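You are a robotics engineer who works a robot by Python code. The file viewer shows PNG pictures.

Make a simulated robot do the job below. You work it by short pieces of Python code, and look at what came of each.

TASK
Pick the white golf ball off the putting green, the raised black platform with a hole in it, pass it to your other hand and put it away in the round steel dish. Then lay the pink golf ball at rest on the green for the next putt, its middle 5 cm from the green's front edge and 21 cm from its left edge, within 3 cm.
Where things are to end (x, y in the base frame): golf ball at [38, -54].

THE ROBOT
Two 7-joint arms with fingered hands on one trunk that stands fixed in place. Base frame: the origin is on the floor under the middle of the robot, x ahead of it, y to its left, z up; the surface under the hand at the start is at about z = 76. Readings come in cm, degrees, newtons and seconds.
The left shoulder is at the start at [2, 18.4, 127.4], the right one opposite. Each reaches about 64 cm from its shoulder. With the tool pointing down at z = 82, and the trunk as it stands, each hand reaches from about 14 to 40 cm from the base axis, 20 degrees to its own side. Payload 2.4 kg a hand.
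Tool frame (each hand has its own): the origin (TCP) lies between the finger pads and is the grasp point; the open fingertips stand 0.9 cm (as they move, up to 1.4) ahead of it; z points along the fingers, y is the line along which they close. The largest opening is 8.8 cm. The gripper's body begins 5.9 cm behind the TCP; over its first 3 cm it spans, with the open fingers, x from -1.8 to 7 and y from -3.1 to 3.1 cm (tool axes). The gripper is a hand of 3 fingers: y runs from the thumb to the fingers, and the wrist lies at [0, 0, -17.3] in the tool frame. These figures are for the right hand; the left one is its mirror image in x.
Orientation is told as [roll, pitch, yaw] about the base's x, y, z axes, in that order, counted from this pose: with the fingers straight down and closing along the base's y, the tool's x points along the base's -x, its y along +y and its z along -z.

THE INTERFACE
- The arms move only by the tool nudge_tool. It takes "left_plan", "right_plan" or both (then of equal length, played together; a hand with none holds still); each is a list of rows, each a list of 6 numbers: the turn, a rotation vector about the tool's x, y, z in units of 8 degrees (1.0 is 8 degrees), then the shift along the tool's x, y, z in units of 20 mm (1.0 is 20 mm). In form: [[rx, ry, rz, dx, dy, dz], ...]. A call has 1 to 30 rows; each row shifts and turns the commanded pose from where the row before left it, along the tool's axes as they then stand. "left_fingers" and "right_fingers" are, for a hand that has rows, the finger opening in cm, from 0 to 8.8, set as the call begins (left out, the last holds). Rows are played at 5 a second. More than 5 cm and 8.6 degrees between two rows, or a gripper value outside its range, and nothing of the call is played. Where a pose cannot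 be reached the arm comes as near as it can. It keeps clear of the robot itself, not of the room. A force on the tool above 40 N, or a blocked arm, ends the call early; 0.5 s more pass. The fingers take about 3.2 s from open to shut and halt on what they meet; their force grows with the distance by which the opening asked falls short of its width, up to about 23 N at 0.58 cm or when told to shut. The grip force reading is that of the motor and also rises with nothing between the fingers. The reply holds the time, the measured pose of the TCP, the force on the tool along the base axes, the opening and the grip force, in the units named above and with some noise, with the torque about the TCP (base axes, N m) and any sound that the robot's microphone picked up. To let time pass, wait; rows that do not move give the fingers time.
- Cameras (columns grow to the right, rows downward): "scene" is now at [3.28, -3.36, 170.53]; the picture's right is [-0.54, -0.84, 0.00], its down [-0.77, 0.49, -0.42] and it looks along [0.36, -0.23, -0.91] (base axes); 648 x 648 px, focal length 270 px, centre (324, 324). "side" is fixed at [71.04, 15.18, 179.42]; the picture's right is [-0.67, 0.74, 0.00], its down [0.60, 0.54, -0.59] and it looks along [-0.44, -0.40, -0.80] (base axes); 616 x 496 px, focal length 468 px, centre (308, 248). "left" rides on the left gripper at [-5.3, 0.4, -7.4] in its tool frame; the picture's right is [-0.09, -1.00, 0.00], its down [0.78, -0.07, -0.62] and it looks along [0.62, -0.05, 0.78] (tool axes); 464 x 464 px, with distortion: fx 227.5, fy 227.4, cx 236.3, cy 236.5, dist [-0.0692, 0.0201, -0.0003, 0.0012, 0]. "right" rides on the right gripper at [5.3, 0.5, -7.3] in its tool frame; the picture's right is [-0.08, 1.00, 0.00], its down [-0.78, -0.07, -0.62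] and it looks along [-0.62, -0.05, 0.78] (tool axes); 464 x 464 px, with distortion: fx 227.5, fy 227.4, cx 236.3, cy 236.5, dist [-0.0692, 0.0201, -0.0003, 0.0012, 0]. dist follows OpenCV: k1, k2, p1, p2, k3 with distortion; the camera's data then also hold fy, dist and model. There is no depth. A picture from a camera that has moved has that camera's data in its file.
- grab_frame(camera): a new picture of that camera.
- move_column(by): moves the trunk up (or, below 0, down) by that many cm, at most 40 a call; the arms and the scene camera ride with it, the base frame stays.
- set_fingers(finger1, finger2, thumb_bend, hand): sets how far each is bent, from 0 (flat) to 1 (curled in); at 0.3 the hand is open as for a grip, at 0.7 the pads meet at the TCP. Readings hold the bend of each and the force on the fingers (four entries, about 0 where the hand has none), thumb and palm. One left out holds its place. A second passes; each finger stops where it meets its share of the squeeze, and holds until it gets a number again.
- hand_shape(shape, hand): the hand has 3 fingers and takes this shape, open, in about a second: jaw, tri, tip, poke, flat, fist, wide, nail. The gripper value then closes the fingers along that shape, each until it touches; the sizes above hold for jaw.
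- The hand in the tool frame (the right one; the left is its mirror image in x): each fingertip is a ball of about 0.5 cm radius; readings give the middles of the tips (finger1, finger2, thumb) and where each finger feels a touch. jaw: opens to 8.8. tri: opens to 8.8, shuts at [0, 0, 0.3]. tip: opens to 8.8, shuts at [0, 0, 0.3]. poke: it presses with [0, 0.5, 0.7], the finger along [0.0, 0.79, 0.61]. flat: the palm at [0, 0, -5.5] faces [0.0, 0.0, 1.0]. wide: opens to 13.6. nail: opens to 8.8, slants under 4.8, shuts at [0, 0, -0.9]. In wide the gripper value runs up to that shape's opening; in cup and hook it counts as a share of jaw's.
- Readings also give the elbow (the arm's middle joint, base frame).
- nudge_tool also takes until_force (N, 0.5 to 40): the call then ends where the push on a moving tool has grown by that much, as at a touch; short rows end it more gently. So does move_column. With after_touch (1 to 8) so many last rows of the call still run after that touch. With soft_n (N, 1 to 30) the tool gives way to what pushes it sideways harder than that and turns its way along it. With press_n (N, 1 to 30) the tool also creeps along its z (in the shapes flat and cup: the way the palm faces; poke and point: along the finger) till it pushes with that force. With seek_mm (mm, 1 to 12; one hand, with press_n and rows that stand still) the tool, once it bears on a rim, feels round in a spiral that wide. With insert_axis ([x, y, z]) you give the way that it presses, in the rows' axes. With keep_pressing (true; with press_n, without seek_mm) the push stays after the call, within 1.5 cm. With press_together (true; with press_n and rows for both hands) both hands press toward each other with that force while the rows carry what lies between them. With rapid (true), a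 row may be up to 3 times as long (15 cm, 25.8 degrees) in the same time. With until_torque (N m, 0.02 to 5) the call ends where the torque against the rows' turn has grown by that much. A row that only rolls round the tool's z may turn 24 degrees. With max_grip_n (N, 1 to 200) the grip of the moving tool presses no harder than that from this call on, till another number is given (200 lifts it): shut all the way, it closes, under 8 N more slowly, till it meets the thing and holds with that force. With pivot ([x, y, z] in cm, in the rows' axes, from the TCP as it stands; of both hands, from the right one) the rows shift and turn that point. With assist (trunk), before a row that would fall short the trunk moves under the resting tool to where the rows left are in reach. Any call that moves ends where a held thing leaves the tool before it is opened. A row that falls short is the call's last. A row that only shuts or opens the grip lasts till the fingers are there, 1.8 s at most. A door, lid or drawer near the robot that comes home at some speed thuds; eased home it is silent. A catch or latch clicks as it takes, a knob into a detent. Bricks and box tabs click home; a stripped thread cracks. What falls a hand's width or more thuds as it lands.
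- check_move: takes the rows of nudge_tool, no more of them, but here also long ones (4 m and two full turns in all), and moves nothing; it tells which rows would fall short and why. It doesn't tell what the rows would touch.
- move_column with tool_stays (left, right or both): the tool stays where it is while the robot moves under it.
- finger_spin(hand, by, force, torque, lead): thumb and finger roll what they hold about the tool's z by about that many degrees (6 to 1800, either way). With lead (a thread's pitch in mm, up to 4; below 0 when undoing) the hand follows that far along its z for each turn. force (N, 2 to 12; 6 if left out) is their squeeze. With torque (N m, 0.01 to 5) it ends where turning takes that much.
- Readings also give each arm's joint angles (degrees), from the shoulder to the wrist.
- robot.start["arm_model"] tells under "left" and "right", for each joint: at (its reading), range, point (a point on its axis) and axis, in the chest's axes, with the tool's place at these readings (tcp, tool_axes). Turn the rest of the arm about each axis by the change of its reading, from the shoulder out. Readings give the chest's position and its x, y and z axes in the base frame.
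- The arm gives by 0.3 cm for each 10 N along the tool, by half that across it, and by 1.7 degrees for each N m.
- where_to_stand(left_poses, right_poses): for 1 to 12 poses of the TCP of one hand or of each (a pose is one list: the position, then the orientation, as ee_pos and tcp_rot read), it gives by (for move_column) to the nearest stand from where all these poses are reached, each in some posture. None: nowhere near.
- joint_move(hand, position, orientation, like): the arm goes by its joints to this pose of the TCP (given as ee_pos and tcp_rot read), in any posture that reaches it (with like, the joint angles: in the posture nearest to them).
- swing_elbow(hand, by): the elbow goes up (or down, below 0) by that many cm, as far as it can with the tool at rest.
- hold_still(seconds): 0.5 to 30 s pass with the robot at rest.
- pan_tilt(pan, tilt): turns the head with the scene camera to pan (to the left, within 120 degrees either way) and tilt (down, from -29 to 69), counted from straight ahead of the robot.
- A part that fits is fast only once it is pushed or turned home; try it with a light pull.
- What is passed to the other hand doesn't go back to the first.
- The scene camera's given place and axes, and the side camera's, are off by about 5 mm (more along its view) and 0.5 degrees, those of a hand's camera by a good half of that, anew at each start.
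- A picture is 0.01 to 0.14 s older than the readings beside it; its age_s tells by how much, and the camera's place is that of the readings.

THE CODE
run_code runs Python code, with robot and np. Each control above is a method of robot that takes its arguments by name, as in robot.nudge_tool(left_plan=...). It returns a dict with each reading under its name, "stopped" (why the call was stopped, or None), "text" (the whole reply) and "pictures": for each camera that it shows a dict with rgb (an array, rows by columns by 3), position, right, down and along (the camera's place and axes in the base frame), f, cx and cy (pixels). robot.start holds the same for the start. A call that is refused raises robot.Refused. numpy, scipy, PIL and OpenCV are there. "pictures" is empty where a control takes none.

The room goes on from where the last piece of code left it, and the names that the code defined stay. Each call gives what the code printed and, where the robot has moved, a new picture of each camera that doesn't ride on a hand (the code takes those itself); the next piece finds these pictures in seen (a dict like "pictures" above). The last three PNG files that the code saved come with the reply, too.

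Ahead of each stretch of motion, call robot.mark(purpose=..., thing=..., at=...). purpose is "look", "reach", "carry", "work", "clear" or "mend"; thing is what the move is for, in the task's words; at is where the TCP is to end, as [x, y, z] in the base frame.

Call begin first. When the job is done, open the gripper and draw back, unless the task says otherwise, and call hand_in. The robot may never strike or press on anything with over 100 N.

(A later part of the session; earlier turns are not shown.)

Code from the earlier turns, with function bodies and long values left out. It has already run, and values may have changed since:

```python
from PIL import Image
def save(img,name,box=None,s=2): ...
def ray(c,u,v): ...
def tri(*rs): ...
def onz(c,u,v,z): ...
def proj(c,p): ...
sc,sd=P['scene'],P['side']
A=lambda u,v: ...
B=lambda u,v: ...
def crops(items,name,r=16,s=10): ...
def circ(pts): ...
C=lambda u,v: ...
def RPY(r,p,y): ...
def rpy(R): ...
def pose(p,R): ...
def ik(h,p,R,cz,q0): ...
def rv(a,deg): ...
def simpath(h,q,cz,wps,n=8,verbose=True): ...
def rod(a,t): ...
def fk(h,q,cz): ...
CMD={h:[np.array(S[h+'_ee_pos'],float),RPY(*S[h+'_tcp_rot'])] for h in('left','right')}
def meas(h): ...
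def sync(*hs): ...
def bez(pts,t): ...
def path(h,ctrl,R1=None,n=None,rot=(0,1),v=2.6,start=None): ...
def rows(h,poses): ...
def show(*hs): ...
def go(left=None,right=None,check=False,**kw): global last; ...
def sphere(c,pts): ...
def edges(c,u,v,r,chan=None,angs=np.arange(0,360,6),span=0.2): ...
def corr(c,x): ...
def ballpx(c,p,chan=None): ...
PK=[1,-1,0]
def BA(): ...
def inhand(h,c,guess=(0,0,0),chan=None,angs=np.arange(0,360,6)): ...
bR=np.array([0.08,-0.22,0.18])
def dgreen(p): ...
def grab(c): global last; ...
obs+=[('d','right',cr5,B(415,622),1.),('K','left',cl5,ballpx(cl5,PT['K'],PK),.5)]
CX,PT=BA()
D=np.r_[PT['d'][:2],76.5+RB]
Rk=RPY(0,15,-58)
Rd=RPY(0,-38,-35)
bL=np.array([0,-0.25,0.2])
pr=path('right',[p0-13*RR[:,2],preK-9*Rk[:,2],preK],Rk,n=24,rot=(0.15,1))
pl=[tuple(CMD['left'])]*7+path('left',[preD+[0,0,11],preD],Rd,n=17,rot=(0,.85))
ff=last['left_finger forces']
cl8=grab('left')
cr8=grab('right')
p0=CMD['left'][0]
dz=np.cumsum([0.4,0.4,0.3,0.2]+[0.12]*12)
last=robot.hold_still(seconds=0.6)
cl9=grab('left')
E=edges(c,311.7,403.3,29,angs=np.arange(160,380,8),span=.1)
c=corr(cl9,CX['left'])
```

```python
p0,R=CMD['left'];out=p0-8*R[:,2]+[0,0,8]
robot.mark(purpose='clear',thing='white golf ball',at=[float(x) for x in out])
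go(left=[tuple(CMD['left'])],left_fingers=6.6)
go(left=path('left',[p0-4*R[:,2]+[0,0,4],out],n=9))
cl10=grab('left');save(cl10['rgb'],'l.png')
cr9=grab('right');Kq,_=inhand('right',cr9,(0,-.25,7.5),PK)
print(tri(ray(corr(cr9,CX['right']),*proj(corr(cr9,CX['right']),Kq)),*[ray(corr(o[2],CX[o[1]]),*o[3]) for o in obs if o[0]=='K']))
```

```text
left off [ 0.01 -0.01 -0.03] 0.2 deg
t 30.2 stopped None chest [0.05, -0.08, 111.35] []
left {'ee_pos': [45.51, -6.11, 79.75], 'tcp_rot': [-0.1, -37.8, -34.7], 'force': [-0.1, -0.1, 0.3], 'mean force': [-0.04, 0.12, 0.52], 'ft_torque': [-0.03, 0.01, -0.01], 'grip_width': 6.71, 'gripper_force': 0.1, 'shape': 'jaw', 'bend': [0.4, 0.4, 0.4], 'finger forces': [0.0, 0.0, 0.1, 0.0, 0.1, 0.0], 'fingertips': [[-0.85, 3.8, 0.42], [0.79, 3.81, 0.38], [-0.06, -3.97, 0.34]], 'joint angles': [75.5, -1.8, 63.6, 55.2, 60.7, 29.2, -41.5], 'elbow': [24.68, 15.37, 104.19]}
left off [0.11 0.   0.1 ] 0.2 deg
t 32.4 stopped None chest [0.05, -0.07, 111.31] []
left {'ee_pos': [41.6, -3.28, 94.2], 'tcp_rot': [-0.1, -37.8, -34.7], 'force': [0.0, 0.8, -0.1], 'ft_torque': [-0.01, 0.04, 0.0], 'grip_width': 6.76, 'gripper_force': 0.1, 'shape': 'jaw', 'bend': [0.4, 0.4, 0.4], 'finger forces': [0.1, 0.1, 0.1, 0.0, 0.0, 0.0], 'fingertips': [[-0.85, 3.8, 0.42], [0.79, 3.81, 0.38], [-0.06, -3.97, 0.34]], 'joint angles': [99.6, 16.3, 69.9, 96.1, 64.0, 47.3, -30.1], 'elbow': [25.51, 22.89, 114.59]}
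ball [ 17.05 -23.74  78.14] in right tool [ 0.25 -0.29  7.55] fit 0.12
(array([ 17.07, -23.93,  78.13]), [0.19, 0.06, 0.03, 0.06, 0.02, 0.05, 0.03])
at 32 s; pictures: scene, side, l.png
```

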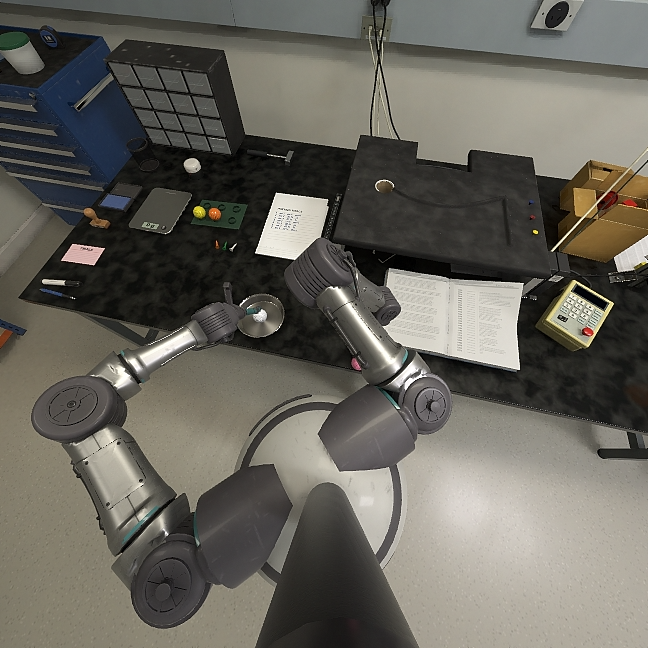

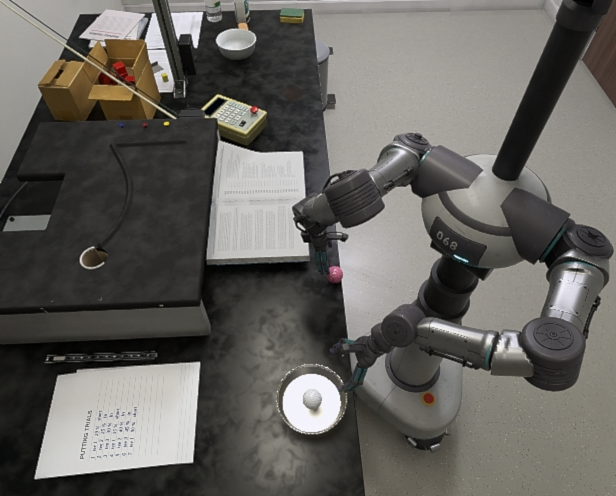

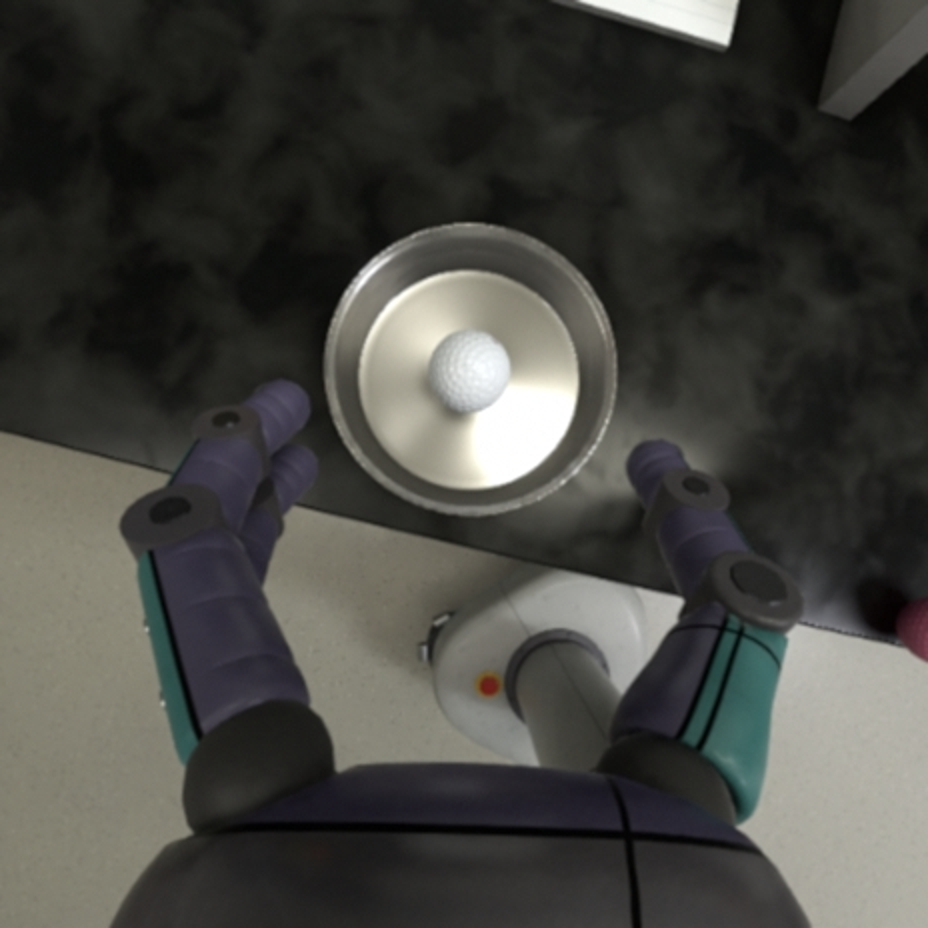

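```python
K=np.array([17.06,-23.85,78.13]);TK=K-Rk@np.array([0.03,-0.28,0.15])
robot.mark(purpose='reach',thing='pink golf ball',at=[float(x) for x in TK])
go(right=path('right',[TK],n=6))
cr10=grab('right');save(cr10['rgb'],'r1.png')
q,b=inhand('right',cr10,bR,PK)
if np.linalg.norm(b-[0.1,-.3,0.1])<0.35 and not last['stopped']:
    go(right=[tuple(CMD['right'])]*2,right_fingers=0,max_grip_n=10)
    cr11=grab('right');save(cr11['rgb'],'r.png');inhand('right',cr11,bR,PK)
```

```text
right off [-0.    0.05  0.08] 0.3 deg
t 34.1 stopped None chest [0.05, -0.07, 111.31] []
right {'ee_pos': [17.33, -23.71, 78.35], 'tcp_rot': [0.2, 14.8, -57.9], 'force': [0.3, -0.8, -0.3], 'ft_torque': [0.03, -0.01, 0.02], 'grip_width': 7.25, 'gripper_force': 0.0, 'shape': 'jaw', 'bend': [0.38, 0.37, 0.37], 'finger forces': [0.1, 0.1, 0.0, 0.1, 0.0, 0.0], 'fingertips': [[0.71, 4.11, 0.41], [-0.89, 4.09, 0.36], [0.09, -4.15, 0.35]], 'joint angles': [100.4, -7.7, -29.8, 125.9, -75.6, 44.9, 33.6], 'elbow': [26.18, -16.57, 113.31]}
ball [ 16.89 -23.77  77.95] in right tool [ 0.07 -0.41  0.43] fit 0.15
right off [0.01 0.05 0.08] 0.4 deg
t 36.6 stopped None chest [0.05, -0.08, 111.31] []
right {'ee_pos': [17.34, -23.71, 78.35], 'tcp_rot': [0.3, 14.8, -57.9], 'force': [0.3, 0.4, 0.0], 'mean force': [-0.17, -0.13, -0.08], 'ft_torque': [-0.01, -0.06, -0.01], 'grip_width': 3.6, 'gripper_force': 9.8, 'shape': 'jaw', 'bend': [0.56, 0.56, 0.51], 'finger forces': [5.1, 4.6, 0.0, 0.0, 9.4, 0.0], 'fingertips': [[0.84, 2.14, 0.27], [-0.88, 2.06, 0.3], [0.04, -2.72, 0.27]], 'touch': [[0.71, 1.74, 0.28], [-0.75, 1.83, 0.36], [-0.04, -2.48, 0.14]], 'joint angles': [100.4, -7.7, -29.8, 125.9, -75.6, 44.9, 33.6], 'elbow': [26.18, -16.57, 113.31]}
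ball [ 16.95 -23.8   78.06] in right tool [ 0.05 -0.38  0.32] fit 0.21
at 37 s; pictures: scene, side, r1.png, r.png
```

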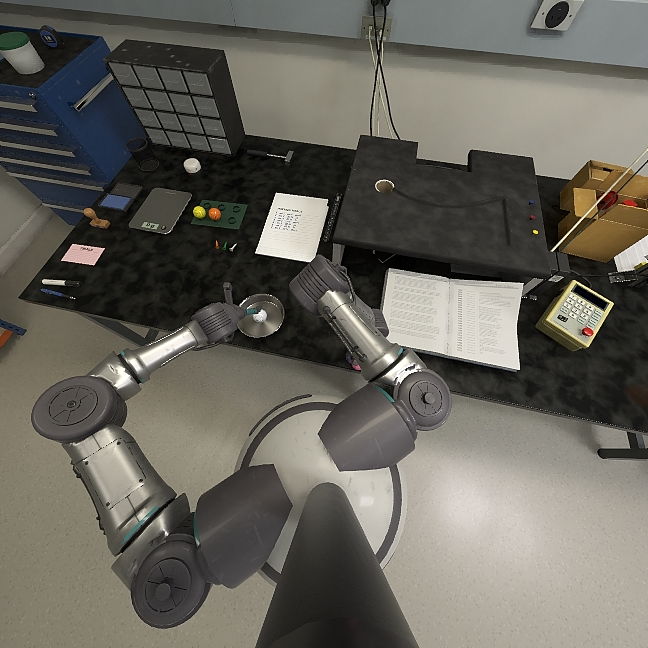

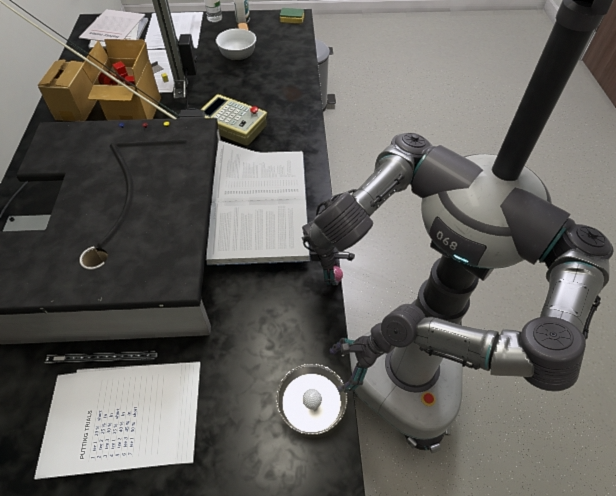

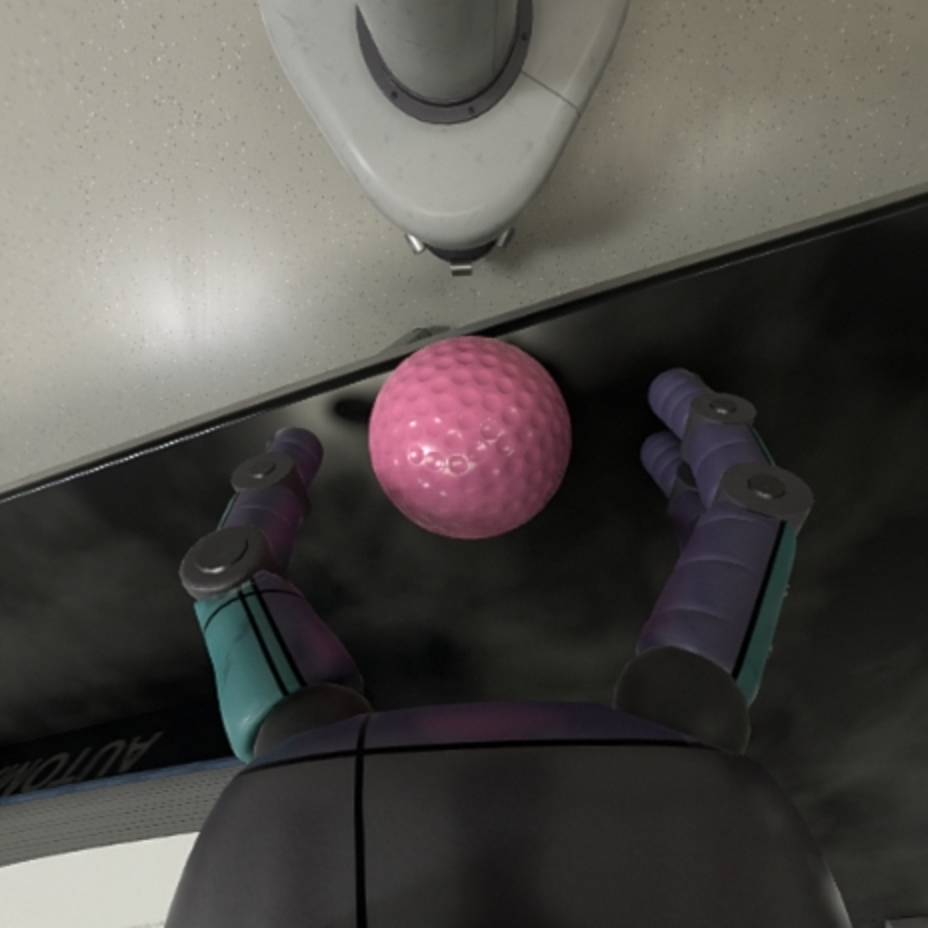

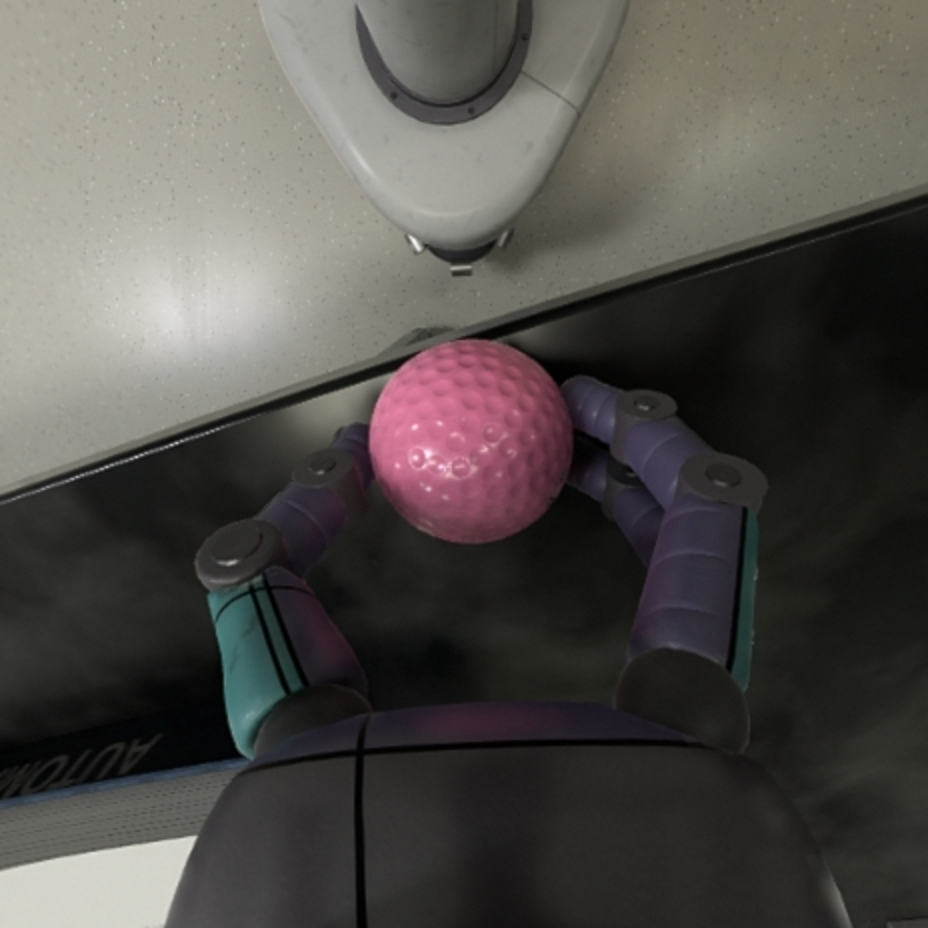

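```python
bK=np.array([0.03,-0.32,0.27]);G=np.array([38.,-54.,94.95]);Rg=RPY(0,-29,-45)
TG=G-Rg@bK;preG=TG+[0,0,1.2];p0=CMD['right'][0]
pr=path('right',[p0+[3.5,-5,15],preG+[-3,4,14],preG],Rg,n=23,rot=(0.15,0.92))
for p,R in pr[::2]: print(p,[round(float(dgreen(p+R@t)),1) for t in ([0,0,0],[7,0,-6],[-6,0,-10],[0,-5,-3])],round(np.linalg.norm(p-17.3*R[:,2]-[2,-18.4,111.3]),1))
go(right=pr+[(TG-[0,0,.5],Rg)],check=True)
```

```text
[ 17.4  -23.85  78.53] [30.7, 35.8, 22.6, 31.2] 25.7
[ 17.96 -24.65  80.6 ] [29.8, 34.8, 21.6, 30.2] 25.2
[ 19.33 -26.64  84.49] [27.4, 32.5, 19.3, 27.8] 25.2
[ 21.21 -29.36  88.58] [24.2, 30.1, 17.5, 24.7] 25.1
[ 23.33 -32.43  92.29] [20.5, 27.7, 16.8, 21.4] 26.3
[ 25.65 -35.8   95.61] [16.7, 25.1, 17.1, 18.2] 28.3
[ 28.17 -39.45  98.44] [13.3, 22.4, 18.1, 15.6] 31.0
[ 30.89 -43.39 100.61] [10.6, 19.5, 19.4, 13.5] 34.0
[ 33.83 -47.62 101.59] [8.9, 16.0, 20.1, 11.9] 37.3
[ 36.65 -51.62 100.12] [7.1, 11.2, 18.8, 9.8] 40.0
[ 37.89 -53.34  97.46] [4.5, 7.8, 16.1, 7.1] 41.7
[ 38.15 -53.7   96.4 ] [3.4, 6.6, 15.1, 6.0] 42.1
every row is in reach
right fingertips at the last pose, as now bent (base frame): [[39.3, -51.8, 94.2], [40.3, -52.8, 95.0], [36.4, -55.7, 94.6]]
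at 37 s; pictures: scene, side
```

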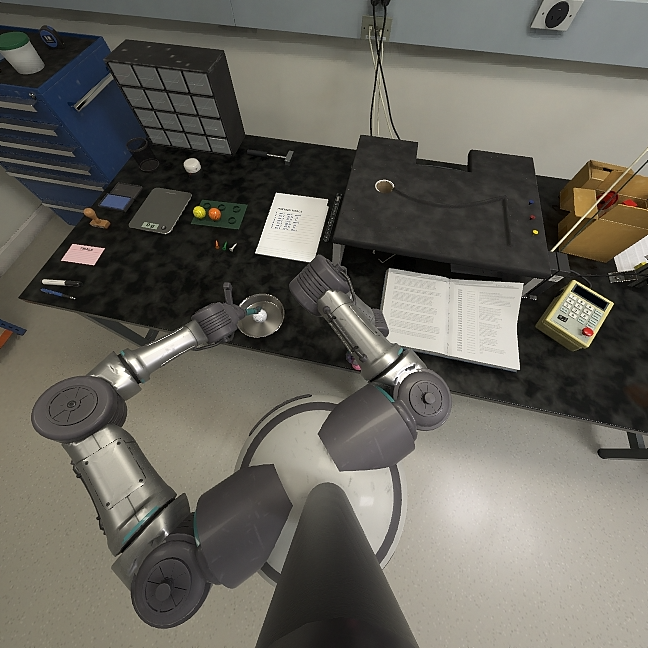

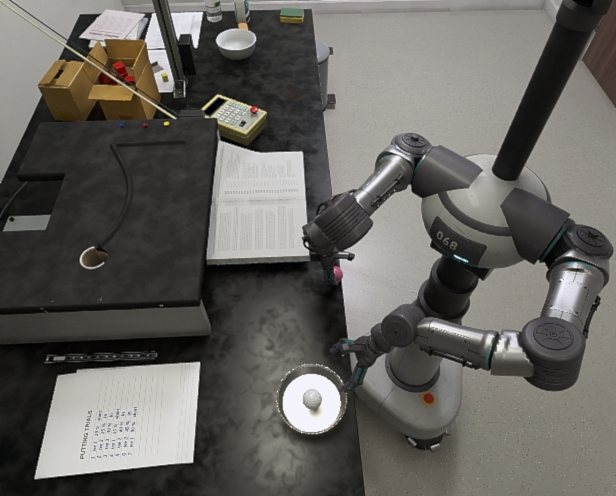

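```python
robot.mark(purpose='carry',thing='pink golf ball',at=[float(x) for x in TG])
go(right=pr)
if not last['stopped'] and last['right_grip_width']>3.3:
    dz=np.cumsum([0.3,0.25,0.2]+[0.09]*12)
    go(right=[(preG-[0,0,d],Rg) for d in dz],until_force=1.8)
cr12=grab('right');save(cr12['rgb'],'r.png');inhand('right',cr12,bK,PK)
```

```text
right off [ 0.09 -0.02  0.02] 0.4 deg
t 41.5 stopped None chest [0.06, -0.08, 111.31] []
right {'ee_pos': [38.24, -53.72, 96.42], 'tcp_rot': [0.2, -29.3, -45.0], 'force': [-0.6, -0.3, -1.3], 'ft_torque': [-0.03, 0.02, 0.0], 'grip_width': 3.59, 'gripper_force': 10.0, 'shape': 'jaw', 'bend': [0.56, 0.56, 0.51], 'finger forces': [5.2, 4.7, 0.1, 0.0, 9.5, 0.1], 'fingertips': [[0.84, 2.14, 0.27], [-0.88, 2.06, 0.3], [0.04, -2.72, 0.27]], 'touch': [[0.7, 1.77, 0.34], [-0.63, 1.72, 0.31], [0.01, -2.42, 0.19]], 'joint angles': [108.9, 18.4, -63.0, 62.5, -105.4, 45.9, 54.7], 'elbow': [23.34, -28.02, 117.23]}
right off [0.19 0.04 0.56] 0.4 deg
t 44.3 stopped stopped in row 12 (right hand): the force on the tool changed by as much as was asked; the commanded pose now lies on the row's line, as far along as the tool got chest [0.04, -0.07, 111.31] []
right {'ee_pos': [38.34, -53.66, 95.13], 'tcp_rot': [0.1, -29.4, -45.0], 'force': [-0.3, -1.1, 1.2], 'ft_torque': [-0.01, 0.02, 0.0], 'grip_width': 3.59, 'gripper_force': 9.5, 'shape': 'jaw', 'bend': [0.56, 0.56, 0.51], 'finger forces': [5.1, 4.7, 0.1, 0.1, 9.7, 0.0], 'fingertips': [[0.84, 2.14, 0.27], [-0.88, 2.06, 0.3], [0.04, -2.72, 0.27]], 'touch': [[0.66, 1.91, 0.3], [-0.69, 1.81, 0.29], [-0.01, -2.47, 0.17]], 'joint angles': [107.3, 18.9, -61.7, 62.2, -104.1, 44.5, 53.8], 'elbow': [23.61, -28.22, 116.39]}
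ball [ 38.05 -54.    94.88] in right tool [ 0.1  -0.44  0.24] fit 0.2
at 44 s; pictures: scene, side, r.png
```

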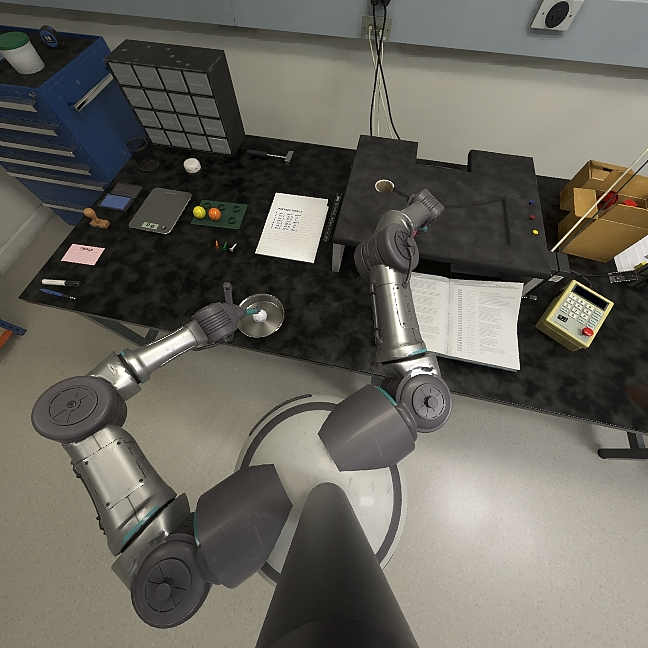

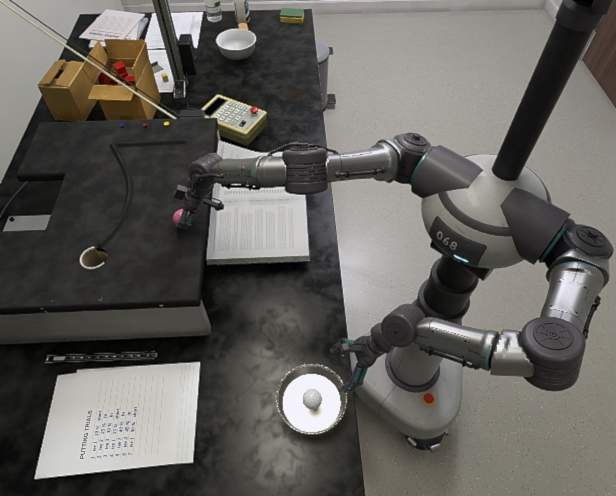

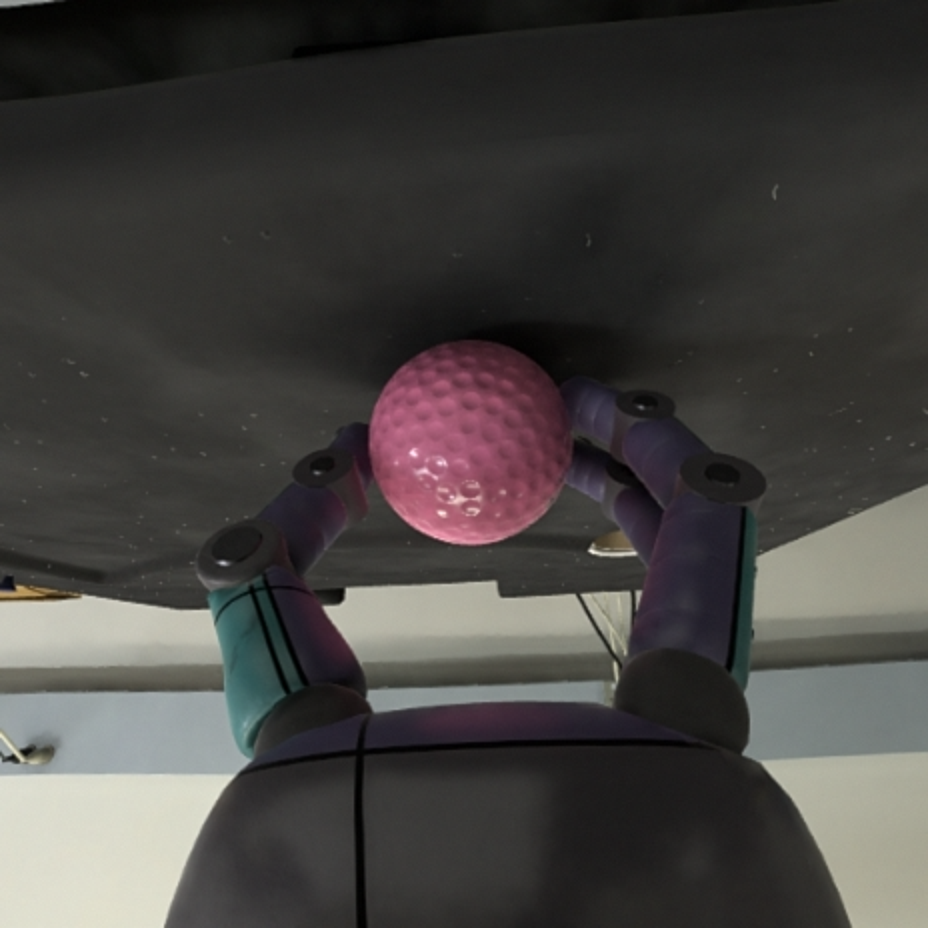

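```python
p0,R=CMD['right'];out=p0-12*R[:,2]+[0,0,3]
robot.mark(purpose='clear',thing='pink golf ball',at=[float(x) for x in out])
go(right=[tuple(CMD['right'])],right_fingers=7.0)
cr13=grab('right');q,b=inhand('right',cr13,bK,PK);save(cr13['rgb'],'r1.png')
if np.linalg.norm(q[:2]-G[:2])<0.7:
    go(right=path('right',[out],n=9))
    cr14=grab('right');p,R=meas('right');inhand('right',cr14,R.T@(q-p),PK);save(cr14['rgb'],'r.png')
```

```text
right off [ 0.   -0.01 -0.03] 0.0 deg
t 46.1 stopped None chest [0.05, -0.08, 111.31] []
right {'ee_pos': [38.34, -53.67, 95.1], 'tcp_rot': [0.1, -29.4, -45.0], 'force': [0.0, 0.2, 0.7], 'mean force': [-0.03, 0.04, 0.11], 'ft_torque': [0.01, 0.03, 0.0], 'grip_width': 7.03, 'gripper_force': 0.0, 'shape': 'jaw', 'bend': [0.39, 0.39, 0.39], 'finger forces': [0.0, 0.1, 0.0, 0.0, 0.0, 0.1], 'fingertips': [[0.74, 3.95, 0.32], [-0.77, 4.05, 0.39], [0.05, -4.13, 0.25]], 'joint angles': [107.3, 18.9, -61.7, 62.2, -104.1, 44.5, 53.8], 'elbow': [23.61, -28.22, 116.39]}
ball [ 38.05 -54.    94.87] in right tool [ 0.08 -0.44  0.21] fit 0.17
right off [ 0.   -0.16  0.02] 0.1 deg
t 48.4 stopped None chest [0.05, -0.08, 111.31] []
right {'ee_pos': [34.16, -49.67, 108.6], 'tcp_rot': [0.2, -29.4, -45.0], 'force': [-0.2, 0.0, 0.3], 'ft_torque': [0.01, 0.02, -0.02], 'grip_width': 7.03, 'gripper_force': 0.1, 'shape': 'jaw', 'bend': [0.39, 0.39, 0.39], 'finger forces': [0.0, 0.0, 0.1, 0.0, 0.0, 0.1], 'fingertips': [[0.74, 3.95, 0.32], [-0.77, 4.05, 0.39], [0.05, -4.13, 0.25]], 'joint angles': [127.8, 3.9, -75.2, 81.2, -112.4, 57.4, 51.6], 'elbow': [21.08, -22.45, 125.28]}
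ball [ 38.   -54.05  95.16] in right tool [ 1.53 -0.44 14.56] fit 0.07
at 48 s; pictures: scene, side, r1.png, r.png
```

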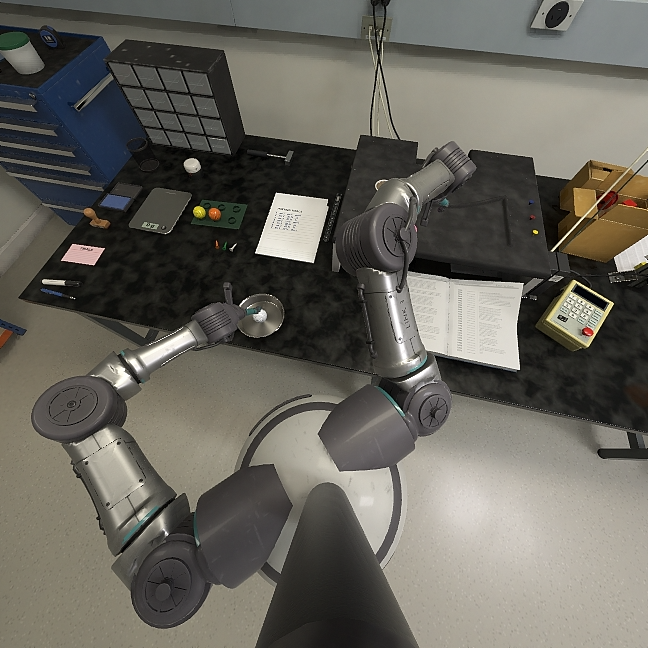

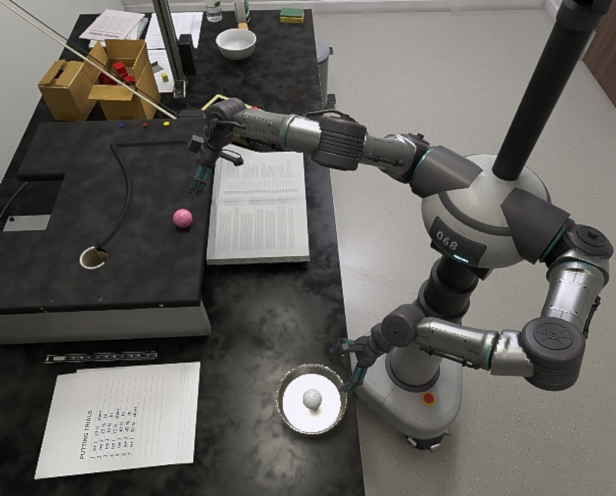

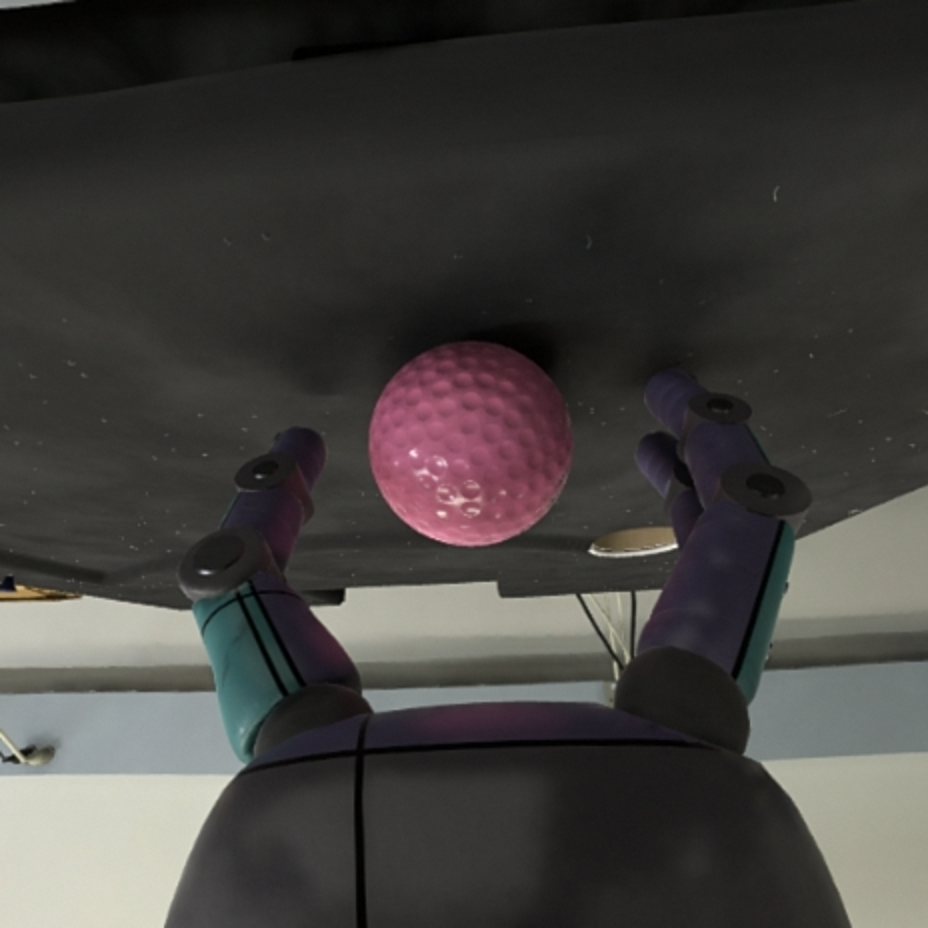

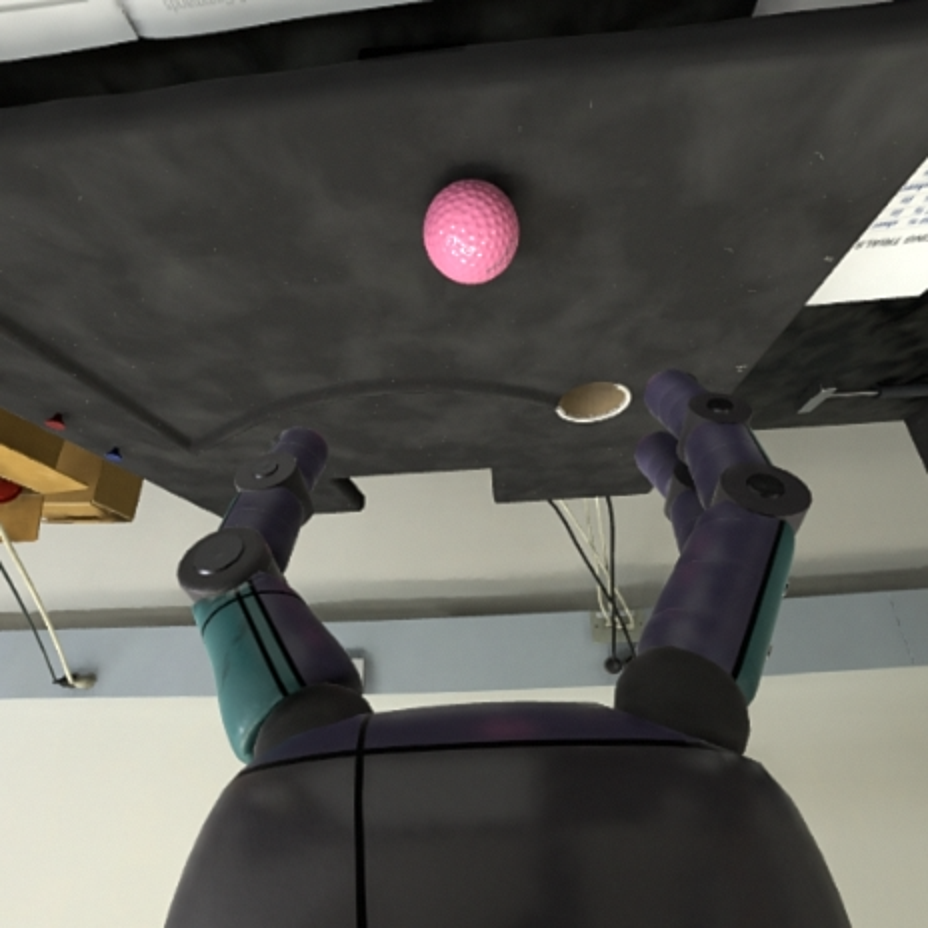

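```python
s3=corr(grab('side'),CX['side']);r3=corr(grab('right'),CX['right'])
q,e=tri(ray(s3,*ballpx(s3,G,PK)),ray(r3,*ballpx(r3,G,PK)))
fl=onz(s3,*B(403,601),92.9);fr=onz(s3,*B(434,238),92.9);u=(fr-fl)/np.linalg.norm(fr-fl);n=np.cross([0,0,1],u)
print(q,e,'from left edge',(q-fl)@u,'from front edge',(q-fl)@n)
Image.fromarray(np.hstack([sd['rgb'],s3['rgb']])).save('a.png');save(grab('left')['rgb'],'l.png',s=1)
```

```text
[ 38.04 -54.08  95.07] [0.02, 0.02] from left edge 21.337390222325656 from front edge 5.563981887019224
at 48 s; pictures: a.png, l.png
```

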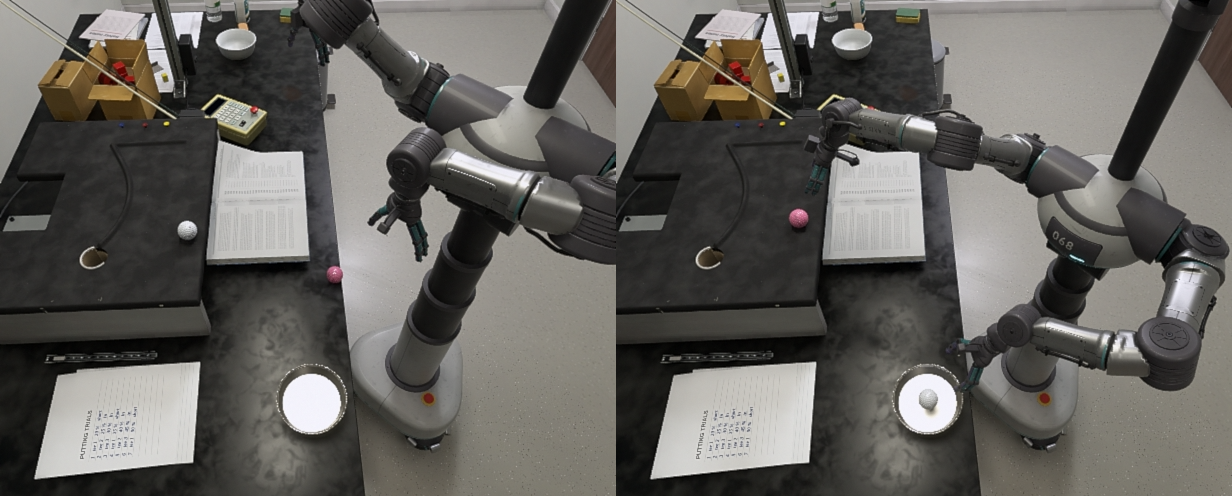

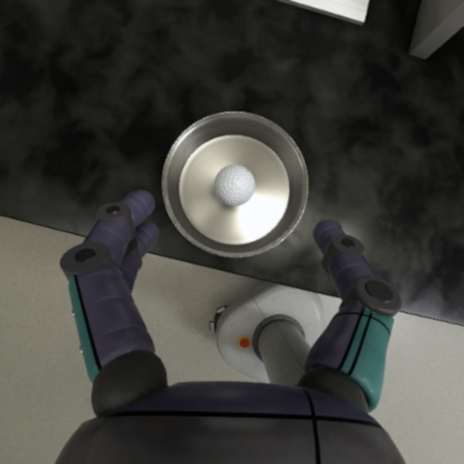

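Request:
hand_in()

```text
Handed in.
```

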